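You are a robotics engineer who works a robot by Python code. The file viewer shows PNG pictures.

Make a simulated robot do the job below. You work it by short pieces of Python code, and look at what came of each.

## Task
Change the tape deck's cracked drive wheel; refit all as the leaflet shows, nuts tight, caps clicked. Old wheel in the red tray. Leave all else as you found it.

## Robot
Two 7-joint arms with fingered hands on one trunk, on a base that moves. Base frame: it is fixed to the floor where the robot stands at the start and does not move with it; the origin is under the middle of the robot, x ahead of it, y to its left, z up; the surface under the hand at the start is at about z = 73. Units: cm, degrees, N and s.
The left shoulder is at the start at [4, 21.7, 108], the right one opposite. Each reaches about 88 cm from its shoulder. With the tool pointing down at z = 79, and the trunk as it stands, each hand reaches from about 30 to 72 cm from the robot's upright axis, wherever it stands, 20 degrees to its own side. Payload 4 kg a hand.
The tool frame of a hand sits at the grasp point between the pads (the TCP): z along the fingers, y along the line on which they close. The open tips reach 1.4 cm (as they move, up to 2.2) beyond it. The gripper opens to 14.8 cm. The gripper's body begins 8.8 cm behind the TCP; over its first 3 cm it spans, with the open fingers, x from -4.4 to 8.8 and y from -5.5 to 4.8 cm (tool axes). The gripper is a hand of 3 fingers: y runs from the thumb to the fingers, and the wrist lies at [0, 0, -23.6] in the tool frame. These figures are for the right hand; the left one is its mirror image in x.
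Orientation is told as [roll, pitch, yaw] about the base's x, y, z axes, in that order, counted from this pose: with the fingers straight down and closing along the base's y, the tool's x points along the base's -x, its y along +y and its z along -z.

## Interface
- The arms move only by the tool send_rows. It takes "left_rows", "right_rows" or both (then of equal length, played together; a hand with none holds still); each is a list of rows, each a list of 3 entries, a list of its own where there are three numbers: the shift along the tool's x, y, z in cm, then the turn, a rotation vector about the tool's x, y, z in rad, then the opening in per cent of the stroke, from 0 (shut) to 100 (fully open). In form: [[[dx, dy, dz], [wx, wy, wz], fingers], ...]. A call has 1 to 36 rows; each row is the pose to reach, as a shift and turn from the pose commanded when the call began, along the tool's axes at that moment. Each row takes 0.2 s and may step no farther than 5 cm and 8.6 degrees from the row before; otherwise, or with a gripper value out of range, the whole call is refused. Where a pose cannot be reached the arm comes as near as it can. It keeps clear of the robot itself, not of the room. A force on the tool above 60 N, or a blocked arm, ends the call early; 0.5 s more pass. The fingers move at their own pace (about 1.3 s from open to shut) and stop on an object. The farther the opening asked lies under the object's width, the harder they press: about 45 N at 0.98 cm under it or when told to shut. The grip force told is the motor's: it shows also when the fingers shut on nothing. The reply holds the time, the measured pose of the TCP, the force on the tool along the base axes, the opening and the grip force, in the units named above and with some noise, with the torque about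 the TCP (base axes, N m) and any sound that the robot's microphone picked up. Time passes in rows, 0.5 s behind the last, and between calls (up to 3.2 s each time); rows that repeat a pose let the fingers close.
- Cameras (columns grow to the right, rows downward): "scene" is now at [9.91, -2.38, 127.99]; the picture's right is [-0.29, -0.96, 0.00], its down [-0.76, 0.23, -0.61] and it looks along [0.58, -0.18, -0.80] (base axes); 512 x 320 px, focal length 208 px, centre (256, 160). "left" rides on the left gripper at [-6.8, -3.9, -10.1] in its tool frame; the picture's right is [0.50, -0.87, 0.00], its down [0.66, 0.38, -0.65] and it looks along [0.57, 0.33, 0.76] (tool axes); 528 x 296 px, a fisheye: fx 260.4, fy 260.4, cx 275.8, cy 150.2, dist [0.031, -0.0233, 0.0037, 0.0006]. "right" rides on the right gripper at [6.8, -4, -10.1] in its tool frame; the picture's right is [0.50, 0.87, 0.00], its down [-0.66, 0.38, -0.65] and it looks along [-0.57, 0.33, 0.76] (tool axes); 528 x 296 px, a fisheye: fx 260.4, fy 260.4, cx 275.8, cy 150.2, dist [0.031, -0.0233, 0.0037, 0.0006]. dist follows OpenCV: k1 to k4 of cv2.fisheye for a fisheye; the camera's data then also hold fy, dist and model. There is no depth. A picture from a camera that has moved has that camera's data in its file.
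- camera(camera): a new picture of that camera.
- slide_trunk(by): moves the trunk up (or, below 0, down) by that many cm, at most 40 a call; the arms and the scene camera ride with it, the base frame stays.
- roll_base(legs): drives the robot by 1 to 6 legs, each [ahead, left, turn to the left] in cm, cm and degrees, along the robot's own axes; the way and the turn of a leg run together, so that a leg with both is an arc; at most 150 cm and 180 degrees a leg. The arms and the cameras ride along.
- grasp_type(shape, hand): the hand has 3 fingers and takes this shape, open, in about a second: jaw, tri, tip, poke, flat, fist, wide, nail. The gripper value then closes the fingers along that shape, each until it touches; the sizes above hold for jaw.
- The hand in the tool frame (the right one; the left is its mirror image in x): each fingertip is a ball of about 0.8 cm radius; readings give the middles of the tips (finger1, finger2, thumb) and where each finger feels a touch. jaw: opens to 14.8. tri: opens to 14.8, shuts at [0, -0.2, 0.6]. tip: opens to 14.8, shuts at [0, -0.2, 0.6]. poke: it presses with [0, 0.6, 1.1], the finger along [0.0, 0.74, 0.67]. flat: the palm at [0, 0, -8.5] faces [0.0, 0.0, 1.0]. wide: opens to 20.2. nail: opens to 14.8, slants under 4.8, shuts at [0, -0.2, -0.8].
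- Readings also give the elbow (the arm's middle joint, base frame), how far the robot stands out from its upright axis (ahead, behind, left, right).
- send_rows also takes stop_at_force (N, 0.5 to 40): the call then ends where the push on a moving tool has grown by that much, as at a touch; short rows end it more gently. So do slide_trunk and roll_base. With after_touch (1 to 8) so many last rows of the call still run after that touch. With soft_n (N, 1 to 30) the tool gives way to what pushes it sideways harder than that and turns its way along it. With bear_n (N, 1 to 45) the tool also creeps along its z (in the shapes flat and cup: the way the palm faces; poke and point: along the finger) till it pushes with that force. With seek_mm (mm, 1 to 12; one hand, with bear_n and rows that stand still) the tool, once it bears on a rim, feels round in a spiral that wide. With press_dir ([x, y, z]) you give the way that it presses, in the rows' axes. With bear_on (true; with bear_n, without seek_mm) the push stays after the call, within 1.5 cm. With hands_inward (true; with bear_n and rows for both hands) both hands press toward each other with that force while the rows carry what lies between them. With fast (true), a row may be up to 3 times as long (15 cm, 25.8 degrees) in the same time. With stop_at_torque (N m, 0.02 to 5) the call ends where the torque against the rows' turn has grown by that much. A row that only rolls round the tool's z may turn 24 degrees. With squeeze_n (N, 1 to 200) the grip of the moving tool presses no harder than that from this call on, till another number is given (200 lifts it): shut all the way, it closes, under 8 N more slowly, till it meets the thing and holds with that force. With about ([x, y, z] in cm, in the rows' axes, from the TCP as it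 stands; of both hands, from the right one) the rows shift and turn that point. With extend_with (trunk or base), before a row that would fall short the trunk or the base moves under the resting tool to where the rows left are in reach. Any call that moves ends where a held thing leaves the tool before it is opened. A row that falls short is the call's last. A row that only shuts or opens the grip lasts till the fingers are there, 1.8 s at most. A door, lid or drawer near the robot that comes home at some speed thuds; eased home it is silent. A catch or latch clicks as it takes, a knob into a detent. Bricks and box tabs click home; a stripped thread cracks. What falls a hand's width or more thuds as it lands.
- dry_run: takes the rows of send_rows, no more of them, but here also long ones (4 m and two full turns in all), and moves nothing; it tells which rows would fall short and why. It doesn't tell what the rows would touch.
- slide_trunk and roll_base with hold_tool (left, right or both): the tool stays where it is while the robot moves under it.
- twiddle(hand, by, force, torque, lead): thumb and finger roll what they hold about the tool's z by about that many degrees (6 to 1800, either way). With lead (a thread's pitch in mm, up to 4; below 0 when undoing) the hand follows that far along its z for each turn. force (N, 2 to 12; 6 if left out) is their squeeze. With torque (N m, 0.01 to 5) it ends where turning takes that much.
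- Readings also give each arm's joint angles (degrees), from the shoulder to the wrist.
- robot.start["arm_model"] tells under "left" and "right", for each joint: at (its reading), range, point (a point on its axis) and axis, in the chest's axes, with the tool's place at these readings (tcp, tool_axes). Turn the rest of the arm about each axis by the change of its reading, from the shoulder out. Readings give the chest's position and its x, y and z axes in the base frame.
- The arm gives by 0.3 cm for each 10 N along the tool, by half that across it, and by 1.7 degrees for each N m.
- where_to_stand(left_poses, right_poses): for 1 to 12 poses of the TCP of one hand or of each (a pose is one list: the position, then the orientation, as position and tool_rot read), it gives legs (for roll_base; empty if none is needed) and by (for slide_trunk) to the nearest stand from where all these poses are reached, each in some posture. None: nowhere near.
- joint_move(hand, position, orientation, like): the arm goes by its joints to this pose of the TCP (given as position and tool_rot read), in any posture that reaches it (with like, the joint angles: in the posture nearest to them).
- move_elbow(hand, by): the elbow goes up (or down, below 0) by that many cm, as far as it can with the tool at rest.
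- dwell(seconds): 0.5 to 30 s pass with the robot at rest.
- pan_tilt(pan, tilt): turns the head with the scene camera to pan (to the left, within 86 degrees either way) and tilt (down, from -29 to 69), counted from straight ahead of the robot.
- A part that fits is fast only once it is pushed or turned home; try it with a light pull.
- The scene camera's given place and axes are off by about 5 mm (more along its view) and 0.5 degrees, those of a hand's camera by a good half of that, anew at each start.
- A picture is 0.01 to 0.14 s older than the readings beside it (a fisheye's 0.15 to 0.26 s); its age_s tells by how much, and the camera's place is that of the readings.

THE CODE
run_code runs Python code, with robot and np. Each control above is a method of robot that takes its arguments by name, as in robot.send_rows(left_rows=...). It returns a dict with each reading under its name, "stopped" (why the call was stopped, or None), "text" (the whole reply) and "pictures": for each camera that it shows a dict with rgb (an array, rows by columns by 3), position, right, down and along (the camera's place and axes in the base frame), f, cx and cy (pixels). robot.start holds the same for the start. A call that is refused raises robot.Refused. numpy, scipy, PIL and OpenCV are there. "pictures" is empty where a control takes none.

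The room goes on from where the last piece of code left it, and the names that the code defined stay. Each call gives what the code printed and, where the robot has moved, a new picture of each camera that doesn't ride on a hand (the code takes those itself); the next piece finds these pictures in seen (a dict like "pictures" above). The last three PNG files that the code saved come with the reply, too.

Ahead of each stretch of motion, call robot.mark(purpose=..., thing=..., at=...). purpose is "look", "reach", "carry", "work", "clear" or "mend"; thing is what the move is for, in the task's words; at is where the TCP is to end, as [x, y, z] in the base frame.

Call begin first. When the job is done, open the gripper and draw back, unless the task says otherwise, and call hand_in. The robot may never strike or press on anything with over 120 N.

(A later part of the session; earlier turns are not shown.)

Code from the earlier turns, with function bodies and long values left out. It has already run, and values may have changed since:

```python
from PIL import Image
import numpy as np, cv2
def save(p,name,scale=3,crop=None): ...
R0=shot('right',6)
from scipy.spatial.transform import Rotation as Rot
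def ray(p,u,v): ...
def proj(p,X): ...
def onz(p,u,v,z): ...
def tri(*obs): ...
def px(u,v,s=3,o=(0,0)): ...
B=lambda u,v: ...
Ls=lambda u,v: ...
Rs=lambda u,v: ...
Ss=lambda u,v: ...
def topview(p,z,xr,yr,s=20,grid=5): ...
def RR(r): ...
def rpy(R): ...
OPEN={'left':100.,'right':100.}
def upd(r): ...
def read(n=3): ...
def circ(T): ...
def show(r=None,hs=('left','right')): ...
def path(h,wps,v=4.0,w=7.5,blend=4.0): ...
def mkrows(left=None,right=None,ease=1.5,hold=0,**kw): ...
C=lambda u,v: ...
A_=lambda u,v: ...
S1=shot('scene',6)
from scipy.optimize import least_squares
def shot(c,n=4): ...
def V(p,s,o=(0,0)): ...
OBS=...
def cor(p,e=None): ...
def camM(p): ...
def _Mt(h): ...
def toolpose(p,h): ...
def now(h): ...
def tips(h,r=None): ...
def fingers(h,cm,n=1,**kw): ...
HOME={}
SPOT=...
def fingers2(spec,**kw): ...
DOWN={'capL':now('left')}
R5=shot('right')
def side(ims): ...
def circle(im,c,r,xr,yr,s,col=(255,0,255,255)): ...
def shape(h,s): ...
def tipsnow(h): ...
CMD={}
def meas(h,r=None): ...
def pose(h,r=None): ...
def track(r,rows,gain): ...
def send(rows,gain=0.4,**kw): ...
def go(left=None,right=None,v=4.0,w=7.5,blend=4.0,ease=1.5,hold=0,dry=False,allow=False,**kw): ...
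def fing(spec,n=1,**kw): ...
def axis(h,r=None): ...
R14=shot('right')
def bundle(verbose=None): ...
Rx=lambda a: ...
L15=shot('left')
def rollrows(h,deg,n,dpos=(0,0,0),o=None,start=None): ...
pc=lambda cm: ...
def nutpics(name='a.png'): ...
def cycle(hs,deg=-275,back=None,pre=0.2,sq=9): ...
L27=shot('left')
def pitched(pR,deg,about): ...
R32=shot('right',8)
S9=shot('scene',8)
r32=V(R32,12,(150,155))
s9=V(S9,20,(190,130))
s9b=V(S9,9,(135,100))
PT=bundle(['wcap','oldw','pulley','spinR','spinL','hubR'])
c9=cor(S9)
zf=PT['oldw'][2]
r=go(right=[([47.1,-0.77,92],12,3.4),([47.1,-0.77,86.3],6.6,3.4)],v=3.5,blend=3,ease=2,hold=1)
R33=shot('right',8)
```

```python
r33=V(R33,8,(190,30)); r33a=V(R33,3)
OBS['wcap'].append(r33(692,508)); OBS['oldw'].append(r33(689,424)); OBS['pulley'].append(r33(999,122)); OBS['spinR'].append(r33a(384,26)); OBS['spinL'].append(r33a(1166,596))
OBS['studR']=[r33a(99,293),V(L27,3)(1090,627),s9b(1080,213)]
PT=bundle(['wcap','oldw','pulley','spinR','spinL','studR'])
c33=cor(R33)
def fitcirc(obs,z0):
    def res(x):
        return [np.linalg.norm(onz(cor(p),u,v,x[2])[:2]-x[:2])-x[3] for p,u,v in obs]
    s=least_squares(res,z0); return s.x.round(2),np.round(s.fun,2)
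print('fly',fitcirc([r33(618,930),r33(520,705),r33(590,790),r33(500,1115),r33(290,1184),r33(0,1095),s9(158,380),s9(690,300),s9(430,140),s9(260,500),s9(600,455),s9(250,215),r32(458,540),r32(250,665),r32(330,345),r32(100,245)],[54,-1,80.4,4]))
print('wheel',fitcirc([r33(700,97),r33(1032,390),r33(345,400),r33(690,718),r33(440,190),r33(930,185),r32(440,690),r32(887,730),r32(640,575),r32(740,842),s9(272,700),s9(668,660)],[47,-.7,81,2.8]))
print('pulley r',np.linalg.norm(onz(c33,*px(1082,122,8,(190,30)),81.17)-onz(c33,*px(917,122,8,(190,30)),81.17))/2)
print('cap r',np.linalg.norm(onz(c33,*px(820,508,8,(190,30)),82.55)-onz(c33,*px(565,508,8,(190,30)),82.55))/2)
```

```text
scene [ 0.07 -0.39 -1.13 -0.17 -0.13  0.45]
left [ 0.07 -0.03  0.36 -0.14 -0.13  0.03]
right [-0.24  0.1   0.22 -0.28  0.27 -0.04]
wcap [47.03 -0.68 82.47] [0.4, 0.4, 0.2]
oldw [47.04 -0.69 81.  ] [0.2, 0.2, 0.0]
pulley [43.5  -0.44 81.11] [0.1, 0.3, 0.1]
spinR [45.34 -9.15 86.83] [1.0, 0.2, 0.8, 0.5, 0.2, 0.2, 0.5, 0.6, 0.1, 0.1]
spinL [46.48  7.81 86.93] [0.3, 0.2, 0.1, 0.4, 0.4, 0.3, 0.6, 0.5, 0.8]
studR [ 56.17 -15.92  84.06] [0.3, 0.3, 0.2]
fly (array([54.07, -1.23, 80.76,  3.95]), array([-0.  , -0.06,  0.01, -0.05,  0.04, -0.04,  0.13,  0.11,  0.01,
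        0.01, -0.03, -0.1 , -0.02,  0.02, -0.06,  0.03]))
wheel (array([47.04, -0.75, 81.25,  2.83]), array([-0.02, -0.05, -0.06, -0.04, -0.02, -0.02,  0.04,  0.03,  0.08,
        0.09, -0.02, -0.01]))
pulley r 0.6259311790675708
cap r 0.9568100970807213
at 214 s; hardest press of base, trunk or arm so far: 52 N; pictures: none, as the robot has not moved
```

```python
WA=np.array([47.04,-0.71]); CMD['right']=meas('right')
robot.mark(purpose='reach',thing='white cap on the drive wheel',at=[47.04,-0.71,82.6])
r=go(right=[(np.r_[WA,82.6],6.6,3.2)],v=0.5,ease=1,stop_at_force=3)
R34=shot('right')
r=fing({'right':0},squeeze_n=15); axis('right'); HOME['wcap']=meas('right'); R35=shot('right')
p,R=CMD['right']
robot.mark(purpose='work',thing='white cap on the drive wheel',at=(p+[0,0,0.7]).round(1).tolist())
r=go(right=[(p+[0,0,0.7],None,None)],v=0.25,ease=0,stop_at_force=25)
R36=shot('right'); side([Image.fromarray(p['rgb']).crop((200,60,360,200)).resize((800,700),Image.LANCZOS) for p in (R35,R36)]).save('a.png'); print(r['left_gripper_force'])
```

```text
t 216.1 stopped: None
  right [47.04, -0.85, 82.68] [-0.2, 0.2, 6.5] F [-0.6, -0.4, 0.5] M [-0.05, 0.01, 0.02] w 3.14 g 0.0 tips [[2.11, 1.17, 0.57], [-2.14, 1.24, 0.62], [0.06, -2.47, 0.62]]
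  | left_touch: [[-2.27, 1.55, 0.53], [2.19, 1.49, 0.53], [-0.04, -2.16, 0.48]]
  | right joints allow a turn about the tool's z of: [60.0, -310.0]
  | hardest press of base, trunk or arm so far: 52 N
t 217.1 stopped: None
  right [46.95, -0.66, 82.69] [-0.1, 0.2, 6.6] F [-1.2, 2.0, 1.3] M [0.01, 0.04, -0.02] w 2.1 g 15.0 tips [[1.42, 0.72, 0.56], [-1.42, 0.7, 0.54], [0.03, -1.63, 0.34]]
  | left_mean force: [0.18, 0.07, -5.73]
  | left_touch: [[-2.2, 1.45, 0.46], [2.24, 1.45, 0.52], [0.06, -1.99, 0.47]]
  | right_mean force: [-0.55, 0.18, 0.71]
  | right_touch: [[0.94, 0.5, 0.61], [-0.87, 0.47, 0.6], [-0.01, -1.07, 0.4]]
  | right joints allow a turn about the tool's z of: [60.0, -310.0]
  | hardest press of base, trunk or arm so far: 52 N
right TCP [47.08 -0.61 82.59] [-0.1  0.2  6.6] centre in tool [ 0.01 -0.03] dia 1.6 axis [47.07 -0.64 82.11]
t 218.4 stopped: None
  right [47.03, -0.76, 83.35] [-0.2, 0.2, 6.5] F [0.5, 0.3, -0.6] M [-0.01, 0.01, 0.0] w 2.09 g 14.2 tips [[1.26, 0.57, 0.49], [-1.3, 0.65, 0.51], [-0.02, -1.55, 0.38]]
  | left_touch: [[-2.35, 1.51, 0.49], [2.32, 1.53, 0.54], [0.0, -2.14, 0.5]]
  | right_touch: [[0.79, 0.37, 0.66], [-0.94, 0.32, 0.57], [0.01, -1.03, 0.44]]
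  | right joints allow a turn about the tool's z of: [60.0, -310.0]
  | heard: pop
  | hardest press of base, trunk or arm so far: 52 N
34.2
at 218 s; hardest press of base, trunk or arm so far: 52 N; pictures: scene, a.png
```

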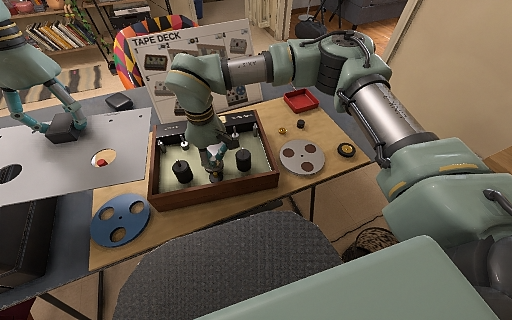

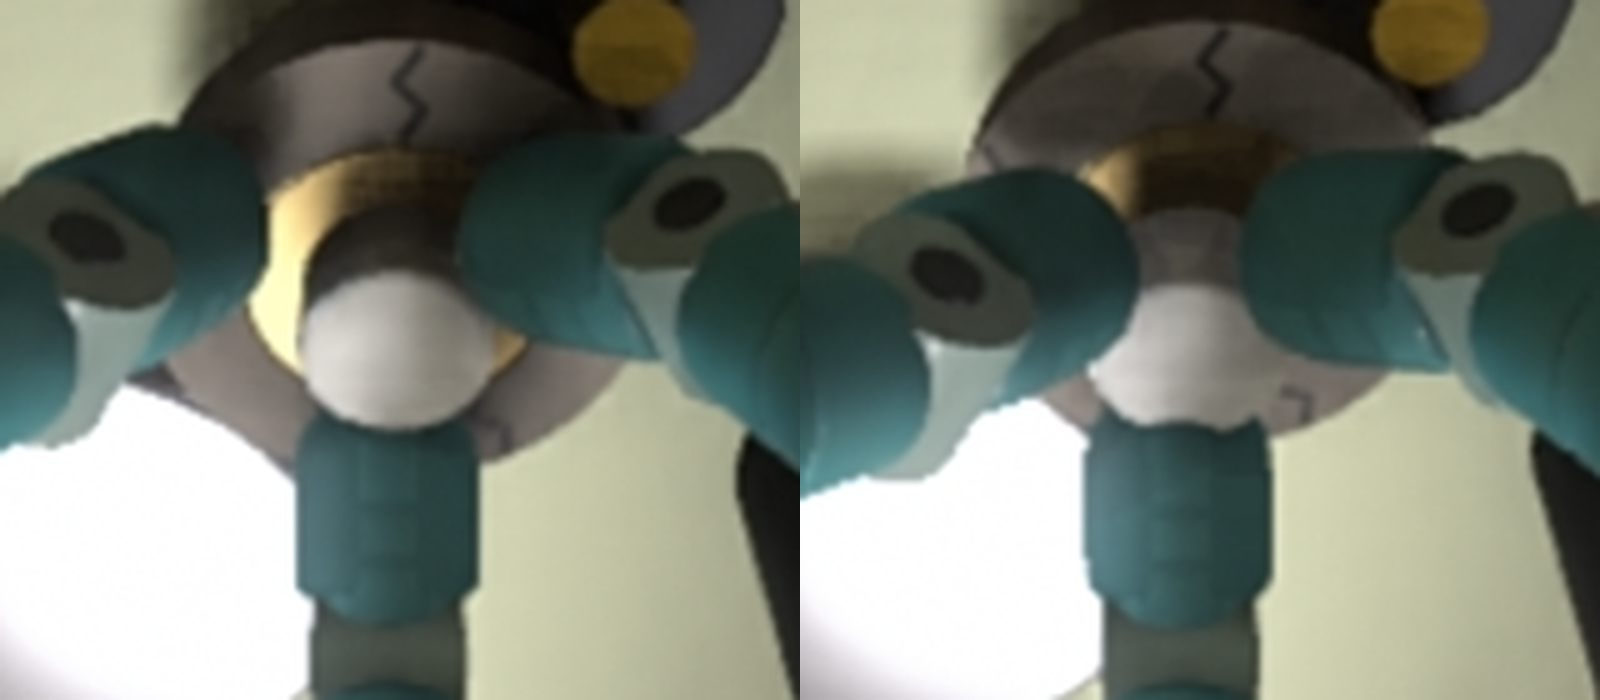

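```python
SPOT['wcap']=[54.6,-1.7]
p,R=CMD['right']
robot.mark(purpose='carry',thing='white cap',at=SPOT['wcap']+[82.25])
r=go(right=[(p+[0,0,2.6],None,None,1),(SPOT['wcap']+[85.9],6.6,None),(SPOT['wcap']+[83.0],6.6,None,1.5)],v=2,blend=1,ease=1.5,squeeze_n=6)
R37=shot('right')
r=go(right=[(SPOT['wcap']+[81.6],6.6,None)],v=0.2,ease=0,stop_at_force=2)
axis('right'); DOWN['wcap']=meas('right'); R38=shot('right'); save(R38,'a.png'); print(r['left_gripper_force'])
```

```text
t 220.9 stopped: None
  right [54.63, -1.77, 82.98] [0.1, -0.3, 6.5] F [0.1, -0.6, -0.5] M [-0.02, -0.02, 0.02] w 1.97 g 5.6 tips [[1.41, 0.71, 0.65], [-1.28, 0.64, 0.49], [-0.07, -1.61, 0.38]]
  | left_touch: [[-2.35, 1.54, 0.53], [2.3, 1.54, 0.49], [-0.07, -2.12, 0.55]]
  | right_touch: [[0.82, 0.4, 0.71], [-0.83, 0.33, 0.75], [0.06, -1.04, 0.54]]
  | right joints allow a turn about the tool's z of: [70.0, -290.0]
  | hardest press of base, trunk or arm so far: 52 N
t 222.7 stopped: stopped in row 7 (right hand): the force on the tool changed by as much as was asked; the commanded pose now lies on the row's line, as far along as the tool got
  right [54.63, -1.69, 82.25] [0.0, -0.4, 6.5] F [-0.5, 0.3, 0.3] M [-0.01, -0.01, 0.02] w 2.06 g 6.2 tips [[1.41, 0.71, 0.65], [-1.19, 0.74, 0.5], [-0.07, -1.61, 0.38]]
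  | left_touch: [[-2.29, 1.54, 0.51], [2.29, 1.46, 0.53], [0.04, -2.13, 0.47]]
  | right_touch: [[0.94, 0.48, 0.69], [-0.81, 0.56, 0.56], [0.04, -0.99, 0.54]]
  | right joints allow a turn about the tool's z of: [70.0, -290.0]
  | hardest press of base, trunk or arm so far: 52 N
  | stopped in row 7 (right hand): the force on the tool changed by as much as was asked; the commanded pose now lies on the row's line, as far along as the tool got
right TCP [54.62 -1.71 82.28] [ 0.  -0.4  6.5] centre in tool [ 0.1  -0.09] dia 1.47 axis [54.54 -1.81 81.77]
35.0
at 223 s; hardest press of base, trunk or arm so far: 52 N; pictures: scene, a.png
```

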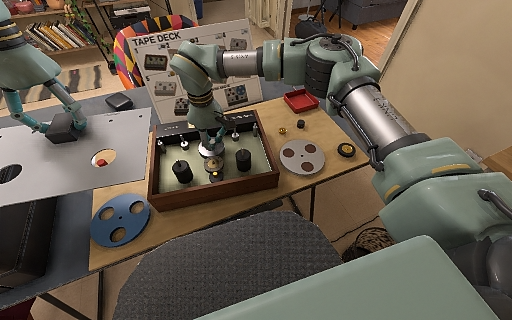

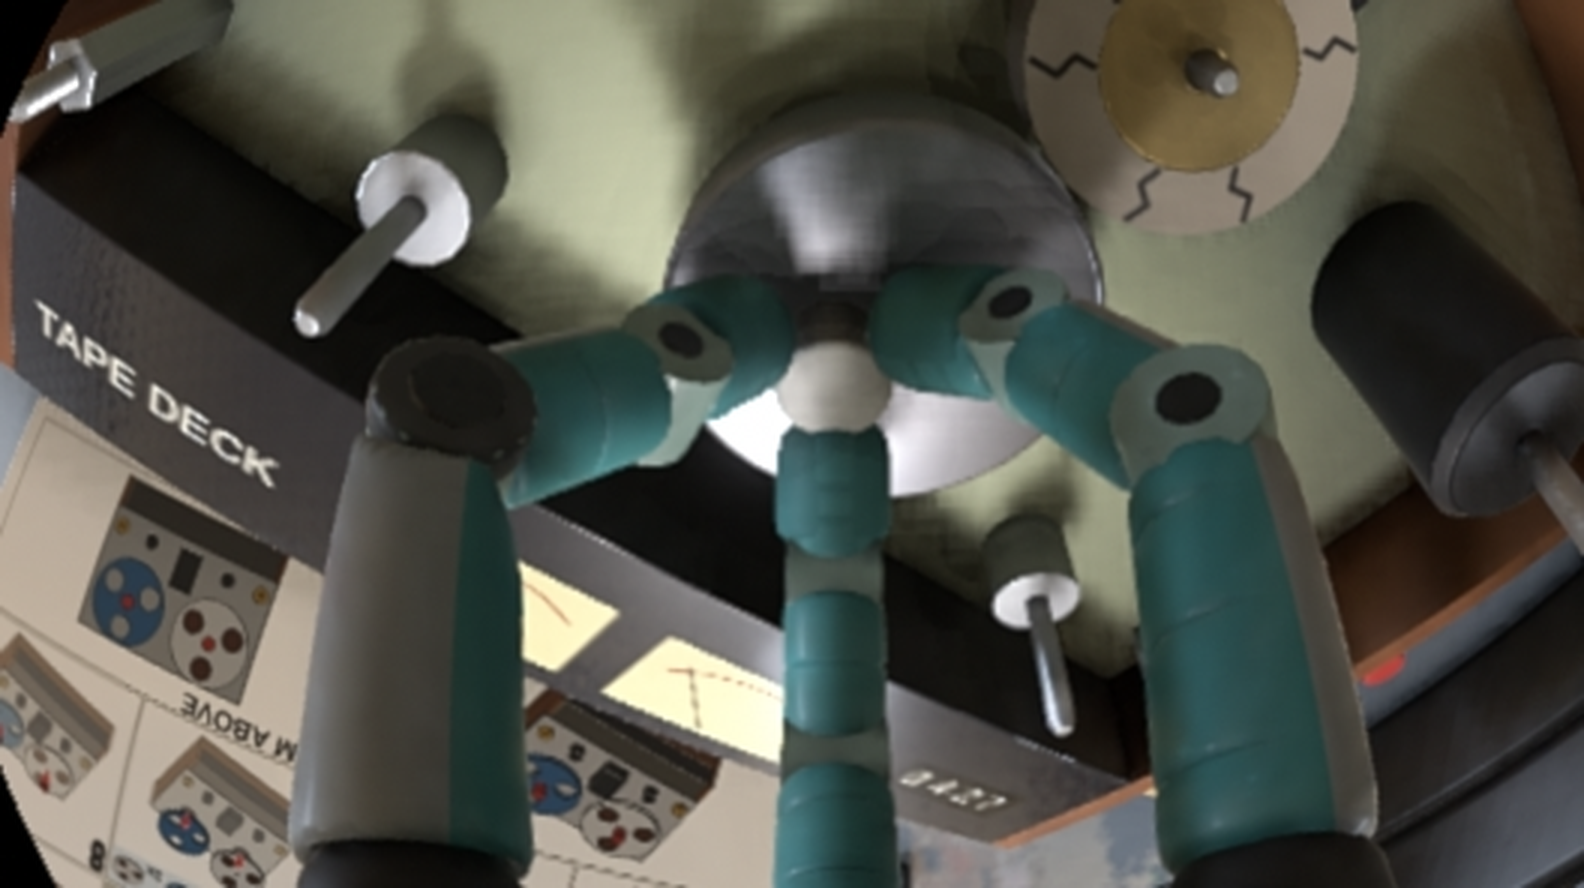

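```python
W0=np.array([47.05,-0.70]); FL=np.array([54.07,-1.2]); PU=np.array([43.52,-0.46]); HB=[np.array([45.35,-9.15]),np.array([46.47,7.81])]
u=lambda a:np.array([np.cos(np.radians(a)),np.sin(np.radians(a))])
out=[]
for d in (0,0.3,0.45,0.6,0.8):
  best=None
  for yaw in np.arange(-5,25,1.):
    c=W0+d*u(90+yaw); ro=2.82+0.8+d+0.35; cl=[9,9,9]
    for a in (30+yaw,150+yaw,-90+yaw):
        for rho in np.arange(2.5,ro+.01,0.05):
            x=c+rho*u(a)
            if np.linalg.norm(x-W0)<3.55: continue
            cl[0]=min(cl[0],np.linalg.norm(x-FL)-3.95-0.8); cl[1]=min(cl[1],np.linalg.norm(x-PU)-0.625-0.8)
        x=c+(ro+1.6)*u(a); cl[2]=min([cl[2]]+[np.linalg.norm(x-hb)-2.15-1.0 for hb in HB])
    if best is None or min(cl[:2])>min(best[1][:2]): best=(yaw,cl)
  print(d,best[0],np.round(best[1],2))
```

```text
0 5.0 [-0.06 -0.12  0.48]
0.3 6.0 [0.14 0.07 0.55]
0.45 6.0 [0.23 0.2  0.55]
0.6 6.0 [0.33 0.33 0.55]
0.8 6.0 [0.48 0.49 0.55]
at 223 s; hardest press of base, trunk or arm so far: 52 N; pictures: none, as the robot has not moved
```

```python
robot.mark(purpose='clear',thing='white cap',at=[54.6,-1.7,85])
r=fing({'right':3.3})
p,R=CMD['right']; c=W0+0.6*u(96)
robot.mark(purpose='reach',thing='cracked drive wheel',at=[c[0].round(2),c[1].round(2),81.25])
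r=go(right=[(p+[0,0,3.4],None,3.6,1.5),(np.r_[c,85.7],6,7.55),(np.r_[c,83.6],6,7.55,1)],v=2,blend=1,ease=1.5,hold=2)
R39=shot('right'); print(meas('right')[0]); CMD['right']=meas('right')
r=go(right=[(np.r_[c,81.25],6,None)],v=0.4,ease=1,stop_at_force=3)
print(tips('right').round(2)); R40=shot('right'); save(R39,'a.png'); save(R40,'b.png')
```

```text
t 224.0 stopped: None
  right [54.66, -1.74, 82.27] [0.0, -0.4, 6.5] F [0.5, -0.3, -0.2] M [0.0, 0.01, 0.01] w 3.22 g 0.1 tips [[2.14, 1.07, 0.54], [-2.06, 1.26, 0.61], [0.0, -2.4, 0.63]]
  | left_mean force: [0.09, -0.12, -5.65]
  | left_touch: [[-2.38, 1.49, 0.49], [2.29, 1.57, 0.5], [0.04, -2.08, 0.52]]
  | right_mean force: [-0.2, 0.12, 0.06]
  | right joints allow a turn about the tool's z of: [70.0, -290.0]
  | hardest press of base, trunk or arm so far: 52 N
t 226.5 stopped: None
  right [47.03, -0.07, 83.66] [0.2, 0.1, 6.0] F [0.5, -0.2, 0.2] M [-0.01, -0.01, 0.01] w 7.47 g 0.0 tips [[4.04, 2.28, 0.59], [-3.97, 2.28, 0.62], [-0.07, -4.57, 0.6]]
  | left_mean force: [0.66, 0.24, -5.93]
  | left_touch: [[-2.32, 1.46, 0.46], [2.38, 1.46, 0.46], [0.01, -2.1, 0.5]]
  | right_mean force: [0.05, 0.32, -0.16]
  | right joints allow a turn about the tool's z of: [60.0, -310.0]
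  | hardest press of base, trunk or arm so far: 52 N
[47.01662507 -0.10387429 83.67299046]
t 228.6 stopped: None
  right [46.97, -0.12, 81.32] [0.2, 0.1, 6.0] F [-0.1, -0.5, -0.2] M [0.0, -0.02, 0.02] w 7.47 g 0.2 tips [[4.04, 2.28, 0.59], [-3.97, 2.28, 0.62], [-0.07, -4.57, 0.6]]
  | left_touch: [[-2.27, 1.52, 0.52], [2.34, 1.59, 0.5], [-0.06, -2.0, 0.55]]
  | right joints allow a turn about the tool's z of: [60.0, -310.0]
  | hardest press of base, trunk or arm so far: 52 N
[[42.71  1.73 80.75]
 [50.68  2.56 80.7 ]
 [47.52 -4.66 80.7 ]]
at 229 s; hardest press of base, trunk or arm so far: 52 N; pictures: scene, a.png, b.png
```

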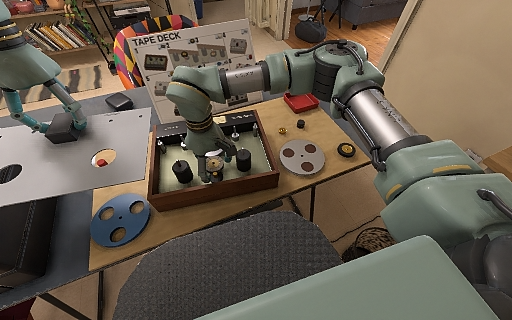

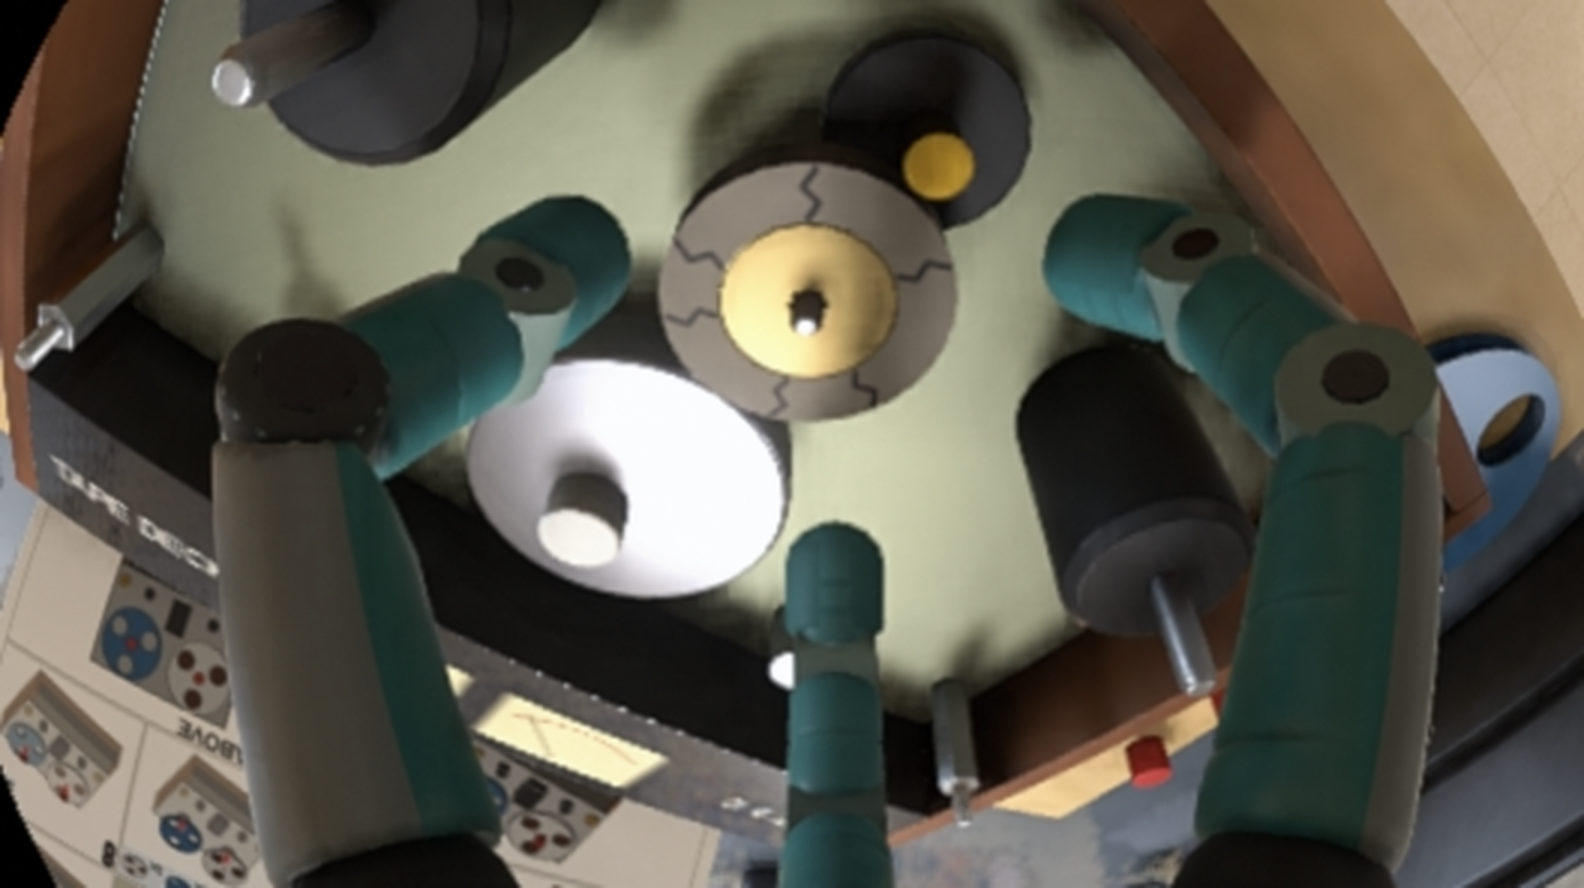

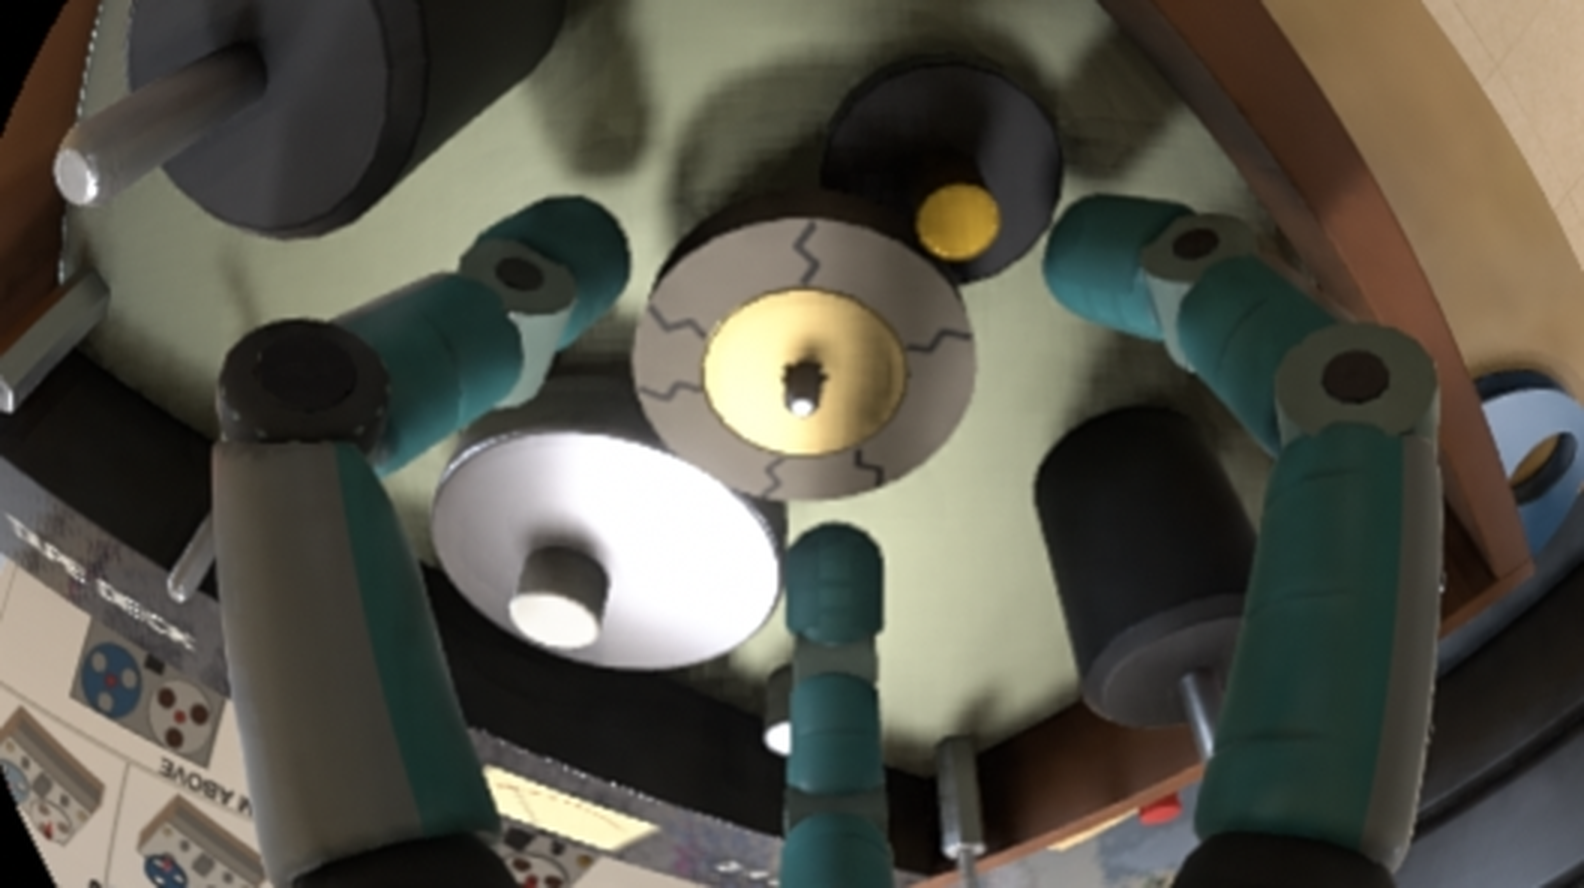

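```python
rows=[[[0,0,0.2],[0,0,0],OPEN['right']],[[0,0,0.2],[0,0,0],0.]]
r=send(dict(right_rows=rows),squeeze_n=8); axis('right'); HOME['oldw']=meas('right'); R41=shot('right'); save(R41,'a.png')
```

```text
t 230.4 stopped: None
  right [46.94, -0.11, 81.2] [0.2, 0.1, 6.0] F [-0.3, 0.1, -1.5] M [-0.01, -0.02, -0.02] w 5.21 g 8.3 tips [[2.57, 1.49, 0.54], [-2.51, 1.5, 0.58], [-0.04, -3.88, 0.55]]
  | left_touch: [[-2.35, 1.53, 0.51], [2.27, 1.48, 0.46], [-0.09, -2.04, 0.51]]
  | right_touch: [[2.14, 1.27, 0.5], [-2.07, 1.19, 0.66], [0.05, -3.29, 0.53]]
  | right joints allow a turn about the tool's z of: [60.0, -310.0]
  | hardest press of base, trunk or arm so far: 52 N
right TCP [46.9  -0.1  81.13] [0.2 0.1 6. ] centre in tool [ 0.03 -0.59] dia 4.98 axis [46.94 -0.69 80.57]
at 230 s; hardest press of base, trunk or arm so far: 52 N; pictures: scene, a.png
```

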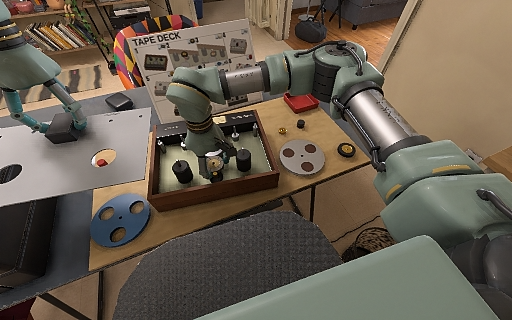

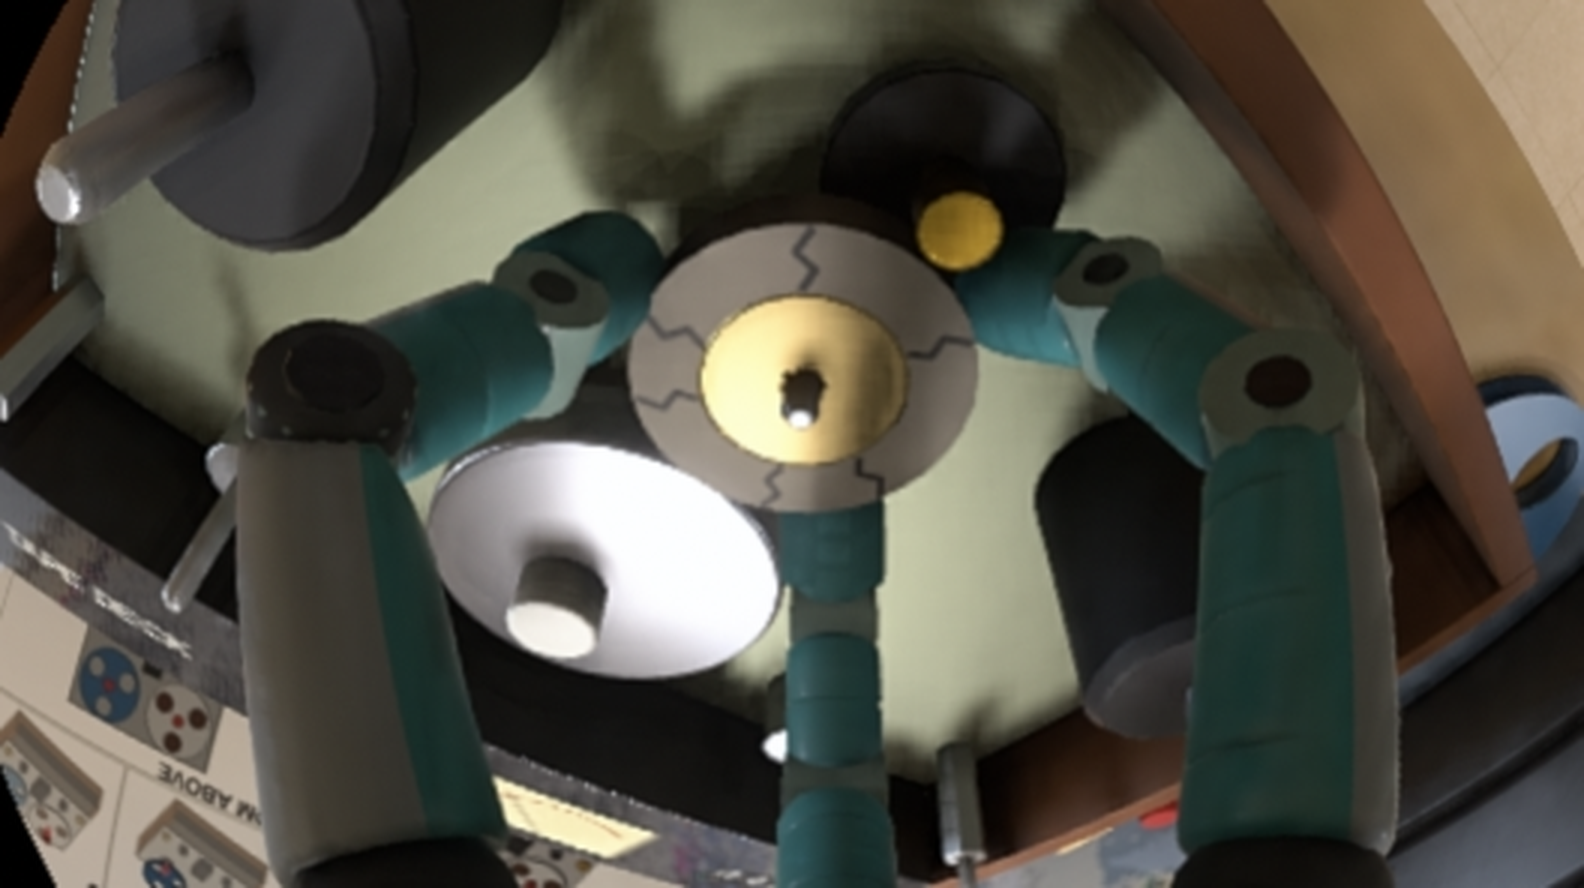

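```python
p,R=CMD['right']
robot.mark(purpose='carry',thing='cracked drive wheel',at=[72,-40.5,77])
r=go(right=[(p+[0,0,3.2],None,None)],v=0.5,ease=1,stop_at_force=8)
axis('right'); R42=shot('right'); save(R42,'a.png')
side([topview(cor(q),77,(60,85),(-52,-28),24) for q in (S1,R5,R14)]).save('b.png')
side([topview(cor(q),75.6,(36,52),(-52,-36),36,2) for q in (S9,R0,L15)]).save('c.png')
```

```text
t 232.5 stopped: None
  right [46.81, -0.03, 84.26] [0.2, 0.1, 6.0] F [-0.9, 0.0, -0.2] M [-0.03, 0.01, 0.01] w 5.26 g 8.5 tips [[2.57, 1.49, 0.54], [-2.51, 1.5, 0.58], [-0.04, -3.88, 0.55]]
  | left_touch: [[-2.24, 1.54, 0.53], [2.28, 1.48, 0.47], [-0.05, -2.1, 0.56]]
  | right_touch: [[2.12, 1.18, 0.66], [-2.12, 1.06, 0.66], [0.0, -3.31, 0.63]]
  | right joints allow a turn about the tool's z of: [60.0, -310.0]
  | hardest press of base, trunk or arm so far: 52 N
right TCP [ 4.683e+01 -6.000e-02  8.430e+01] [0.2 0.  6. ] centre in tool [ 0.03 -0.59] dia 4.98 axis [46.87 -0.65 83.74]
at 233 s; hardest press of base, trunk or arm so far: 52 N; pictures: scene, a.png, b.png, c.png
```

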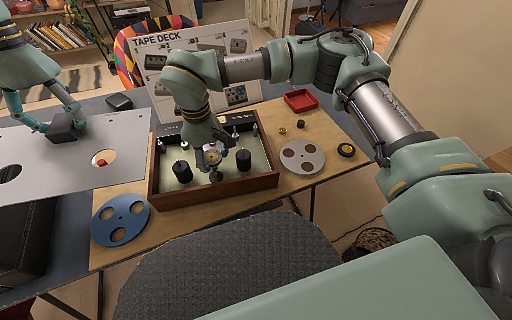

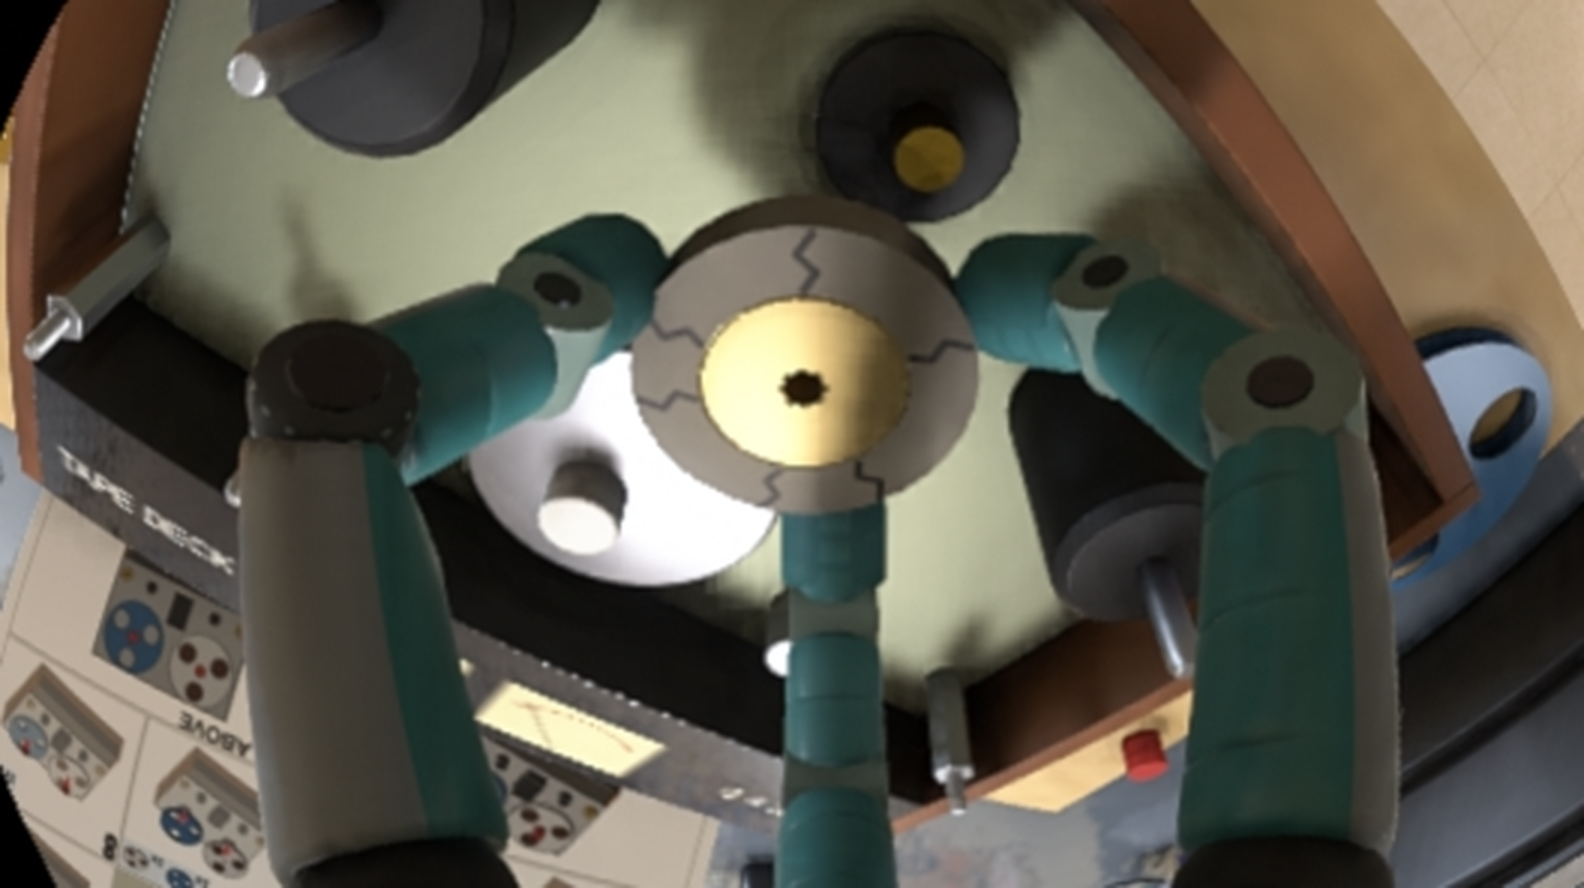

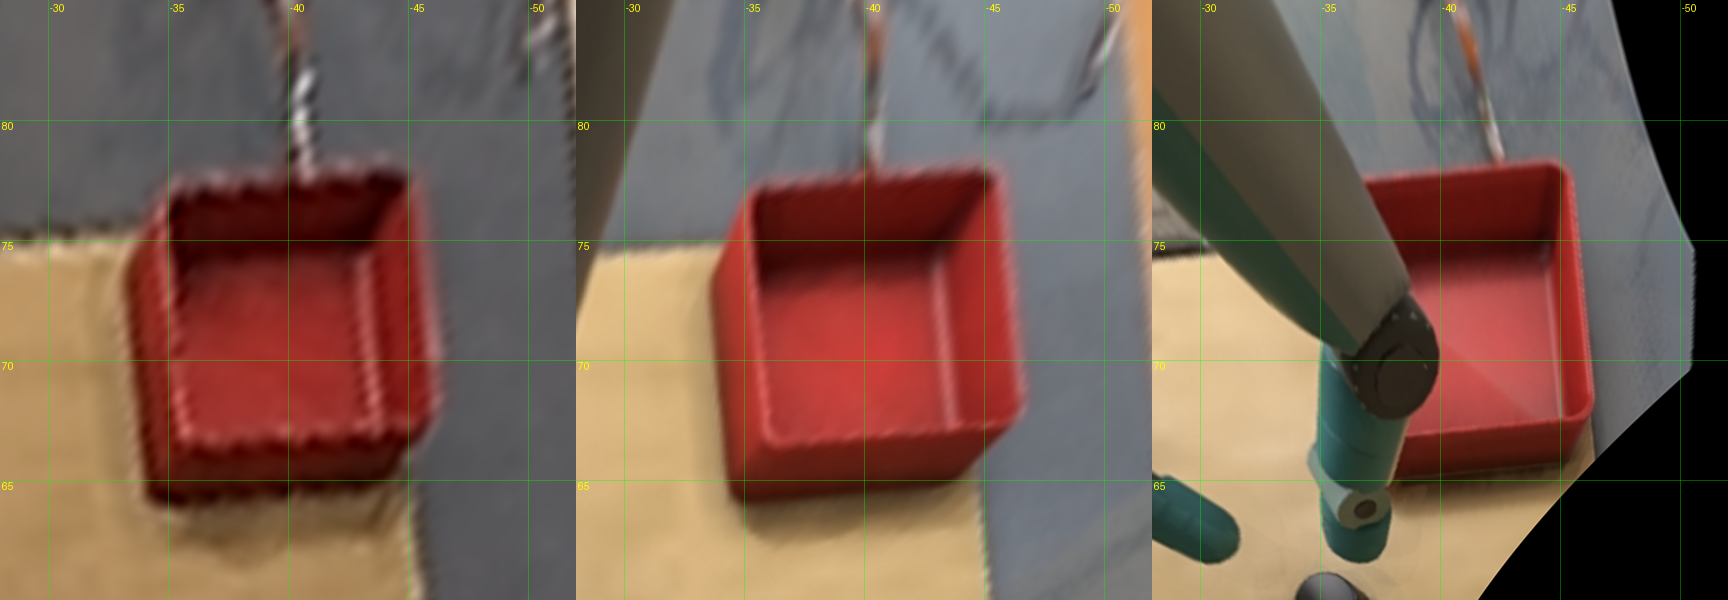

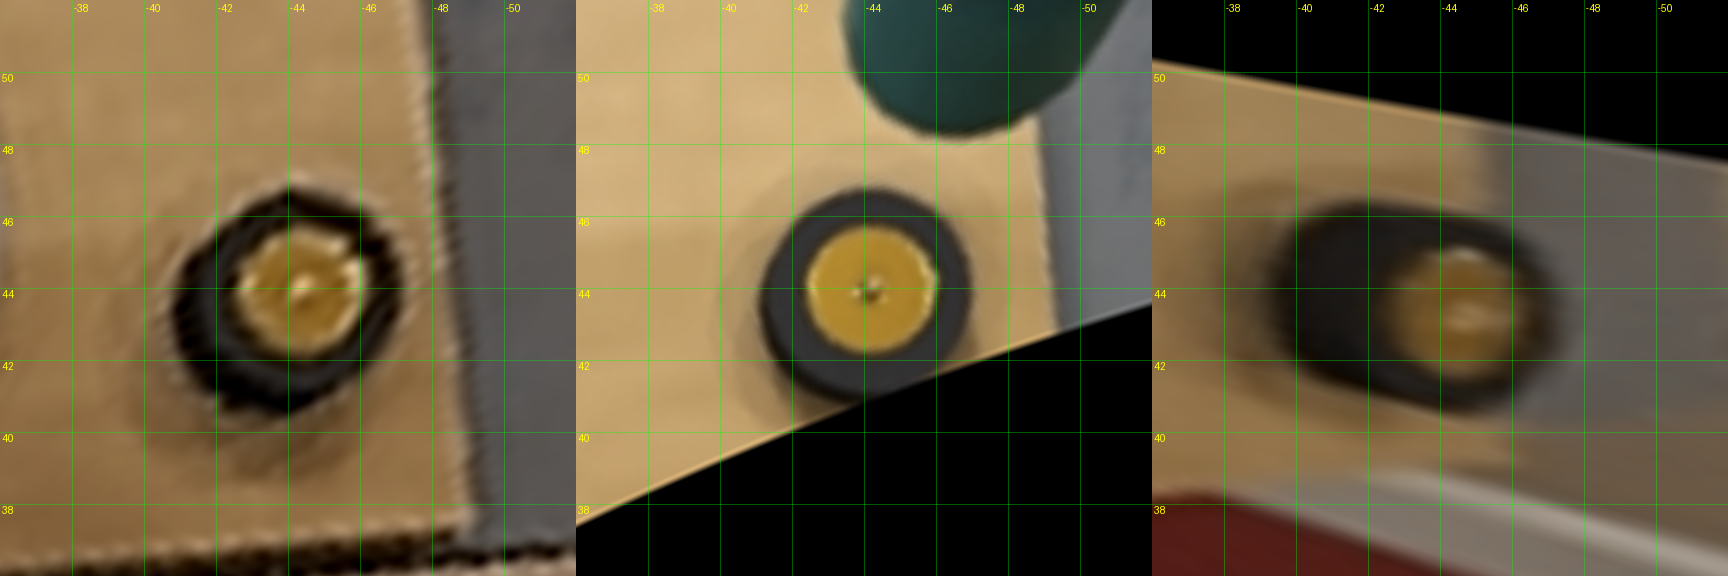

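```python
c41=cor(R41); pt,Rt=toolpose(R41,'right')
def onfinger(uv,az,side_):
    o,d=ray(c41,*px(*uv)); o=Rt.inv().apply(o-pt); d=Rt.inv().apply(d)
    e=np.array([np.cos(az),np.sin(az),0]); n=np.array([-e[1],e[0],0]); n*=np.sign(n@o)
    t=(side_-o@n)/(d@n); X=o+t*d; return round(X@e,2),round(X[2],2)
print('thumb',onfinger((553,286),-np.pi/2,0.95),onfinger((333,377),-np.pi/2,1.05))
print('f1',onfinger((1105,268),np.pi/6,0.95),onfinger((1278,381),np.pi/6,1.05))
def hand_pts(op=0.45):
    P=[]
    for az,rho in ((30,2.95),(150,2.95),(-90,3.88)):
        e=np.array([np.cos(np.radians(az)),np.sin(np.radians(az)),0]); K=[(rho+op,0.55),(rho+op+1.5,-1.0),(min(rho+op+2.6,6.6),-4.0)]
        for a,b in zip(K[:-1],K[1:]):
            for s in np.linspace(0,1,6): P.append(e*(a[0]+s*(b[0]-a[0]))+[0,0,a[1]+s*(b[1]-a[1])])
    return np.array(P)
HP=hand_pts(); WP=np.array([[2.83*np.cos(a),2.83*np.sin(a)-0.6,z] for a in np.linspace(0,6.28,24) for z in (0.1,1.4)])
TC=np.array([72.3,-40.7]); Tr=Rot.from_euler('z',-5,degrees=True)
def clear(P,rad):
    Q=Tr.apply(P-np.r_[TC,0]); m=np.abs(Q[:,:2]).max(1); dh=np.abs(m-5.35)-0.2; dz=Q[:,2]-77.15
    return (np.hypot(np.maximum(dh,0),np.maximum(dz,0))-rad).min(),(Q[:,2]-74.4-rad).min()
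def tiltR(yaw,th,az=-15): return Rot.from_rotvec(-np.radians(th)*np.r_[u(az+90),0])*RR(yaw)
for yaw in (6,20,40,60,75):
    R=tiltR(yaw,20); best=None
    for z in np.arange(76.5,80,0.2):
        cand=[]
        for dx in np.arange(-1.5,1.6,.5):
            for dy in np.arange(-1.5,1.6,.5):
                p=np.r_[TC+[dx,dy],z]; a=clear(p+R.apply(HP),1.0); b=clear(p+R.apply(WP),0); cand.append((min(a[0],b[0]),p,b[1]))
        c=max(cand,key=lambda x:x[0])
        if c[0]>0.45: print(yaw,c[1].round(1),'clear',round(c[0],2),'edge over floor',round(c[2],2)); break
```

```text
thumb (np.float64(4.69), np.float64(-1.9)) (np.float64(6.15), np.float64(-4.89))
f1 (np.float64(4.51), np.float64(-1.21)) (np.float64(5.47), np.float64(-4.48))
6 [ 73.3 -39.7  77.9] clear 0.46 edge over floor 1.29
20 [ 73.8 -40.7  78.1] clear 0.48 edge over floor 1.54
40 [ 73.8 -40.2  77.9] clear 0.48 edge over floor 1.39
60 [ 73.3 -41.7  77.9] clear 0.5 edge over floor 1.42
75 [ 72.3 -41.7  78.1] clear 0.47 edge over floor 1.62
at 233 s; hardest press of base, trunk or arm so far: 52 N; pictures: none, as the robot has not moved
```

```python
Rtr=tiltR(6,24); ptr=np.array([73.0,-39.8,78.2]); print(clear(ptr+Rtr.apply(HP),1.0),clear(ptr+Rtr.apply(WP),0))
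p,R=CMD['right']
kw=dict(right=[(p+[0,0,7],None,None,2.5),([66,-33,92],tiltR(6,20),None),(ptr+[-0.5,0,7],Rtr,None),(ptr+[0,0,2],Rtr,None,2)],v=4,blend=4,ease=2)
go(**kw,dry=True); go(right=[(ptr,Rtr,None)],dry=True);
```

```text
(np.float64(0.24377339260056252), np.float64(0.9316712620967422)) (np.float64(1.5220033421499946), np.float64(1.4624536537797326))
20 rows; every row is in reach
right fingertips at the last pose, as now bent (base frame): [[70.7, -38.8, 78.5], [75.4, -38.1, 80.5], [73.5, -43.8, 80.3]]
14 rows; every row is in reach
right fingertips at the last pose, as now bent (base frame): [[70.7, -38.8, 76.5], [75.4, -38.1, 78.5], [73.5, -43.8, 78.3]]
at 233 s; hardest press of base, trunk or arm so far: 52 N; pictures: scene
```

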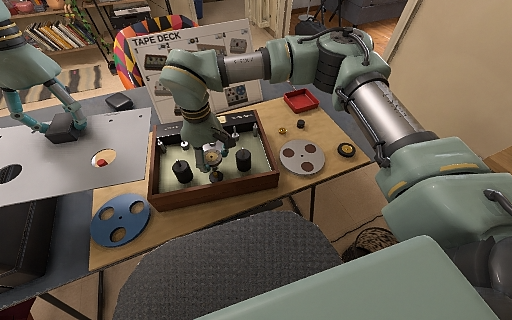

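```python
robot.mark(purpose='carry',thing='cracked drive wheel',at=ptr.tolist())
r=go(**kw); print(r['right_elbow'],r['chest position'])
R43=shot('right')
r=go(right=[(ptr,Rtr,None)],v=0.5,ease=1,stop_at_force=2)
print(meas('right')[0],meas('left')[0]); R44=shot('right'); save(R44,'a.png'); save(shot('scene'),'b.png',10,(250,40,370,140))
```

```text
t 237.6 stopped: None
  right [72.88, -39.92, 80.39] [-9.5, -22.3, 8.1] F [1.1, 0.3, -0.7] M [-0.06, -0.02, 0.02] w 5.25 g 8.1 tips [[2.64, 1.53, 0.46], [-2.59, 1.4, 0.59], [-0.04, -3.88, 0.55]]
  | left_touch: [[-2.28, 1.51, 0.5], [2.34, 1.39, 0.48], [-0.01, -2.1, 0.52]]
  | right_touch: [[2.13, 1.39, 0.62], [-2.08, 1.09, 0.54], [0.01, -3.26, 0.54]]
  | right joints allow a turn about the tool's z of: [100.0, -250.0]
  | hardest press of base, trunk or arm so far: 52 N
[35.46, -40.44, 105.85] [0.68, 0.03, 107.87]
t 239.2 stopped: None
  right [72.98, -39.85, 78.43] [-9.5, -22.3, 8.1] F [0.1, -0.2, -0.1] M [-0.03, 0.02, -0.02] w 5.18 g 7.8 tips [[2.61, 1.46, 0.56], [-2.53, 1.4, 0.57], [-0.05, -3.81, 0.65]]
  | left_touch: [[-2.24, 1.4, 0.49], [2.4, 1.57, 0.55], [0.01, -2.09, 0.5]]
  | right_touch: [[2.08, 1.33, 0.66], [-2.12, 1.2, 0.54], [0.01, -3.31, 0.59]]
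  | right joints allow a turn about the tool's z of: [100.0, -250.0]
  | hardest press of base, trunk or arm so far: 52 N
[ 72.94691285 -39.84707923  78.37949627] [54.87605399 27.42112977 98.02912993]
at 239 s; hardest press of base, trunk or arm so far: 52 N; pictures: scene, a.png, b.png
```

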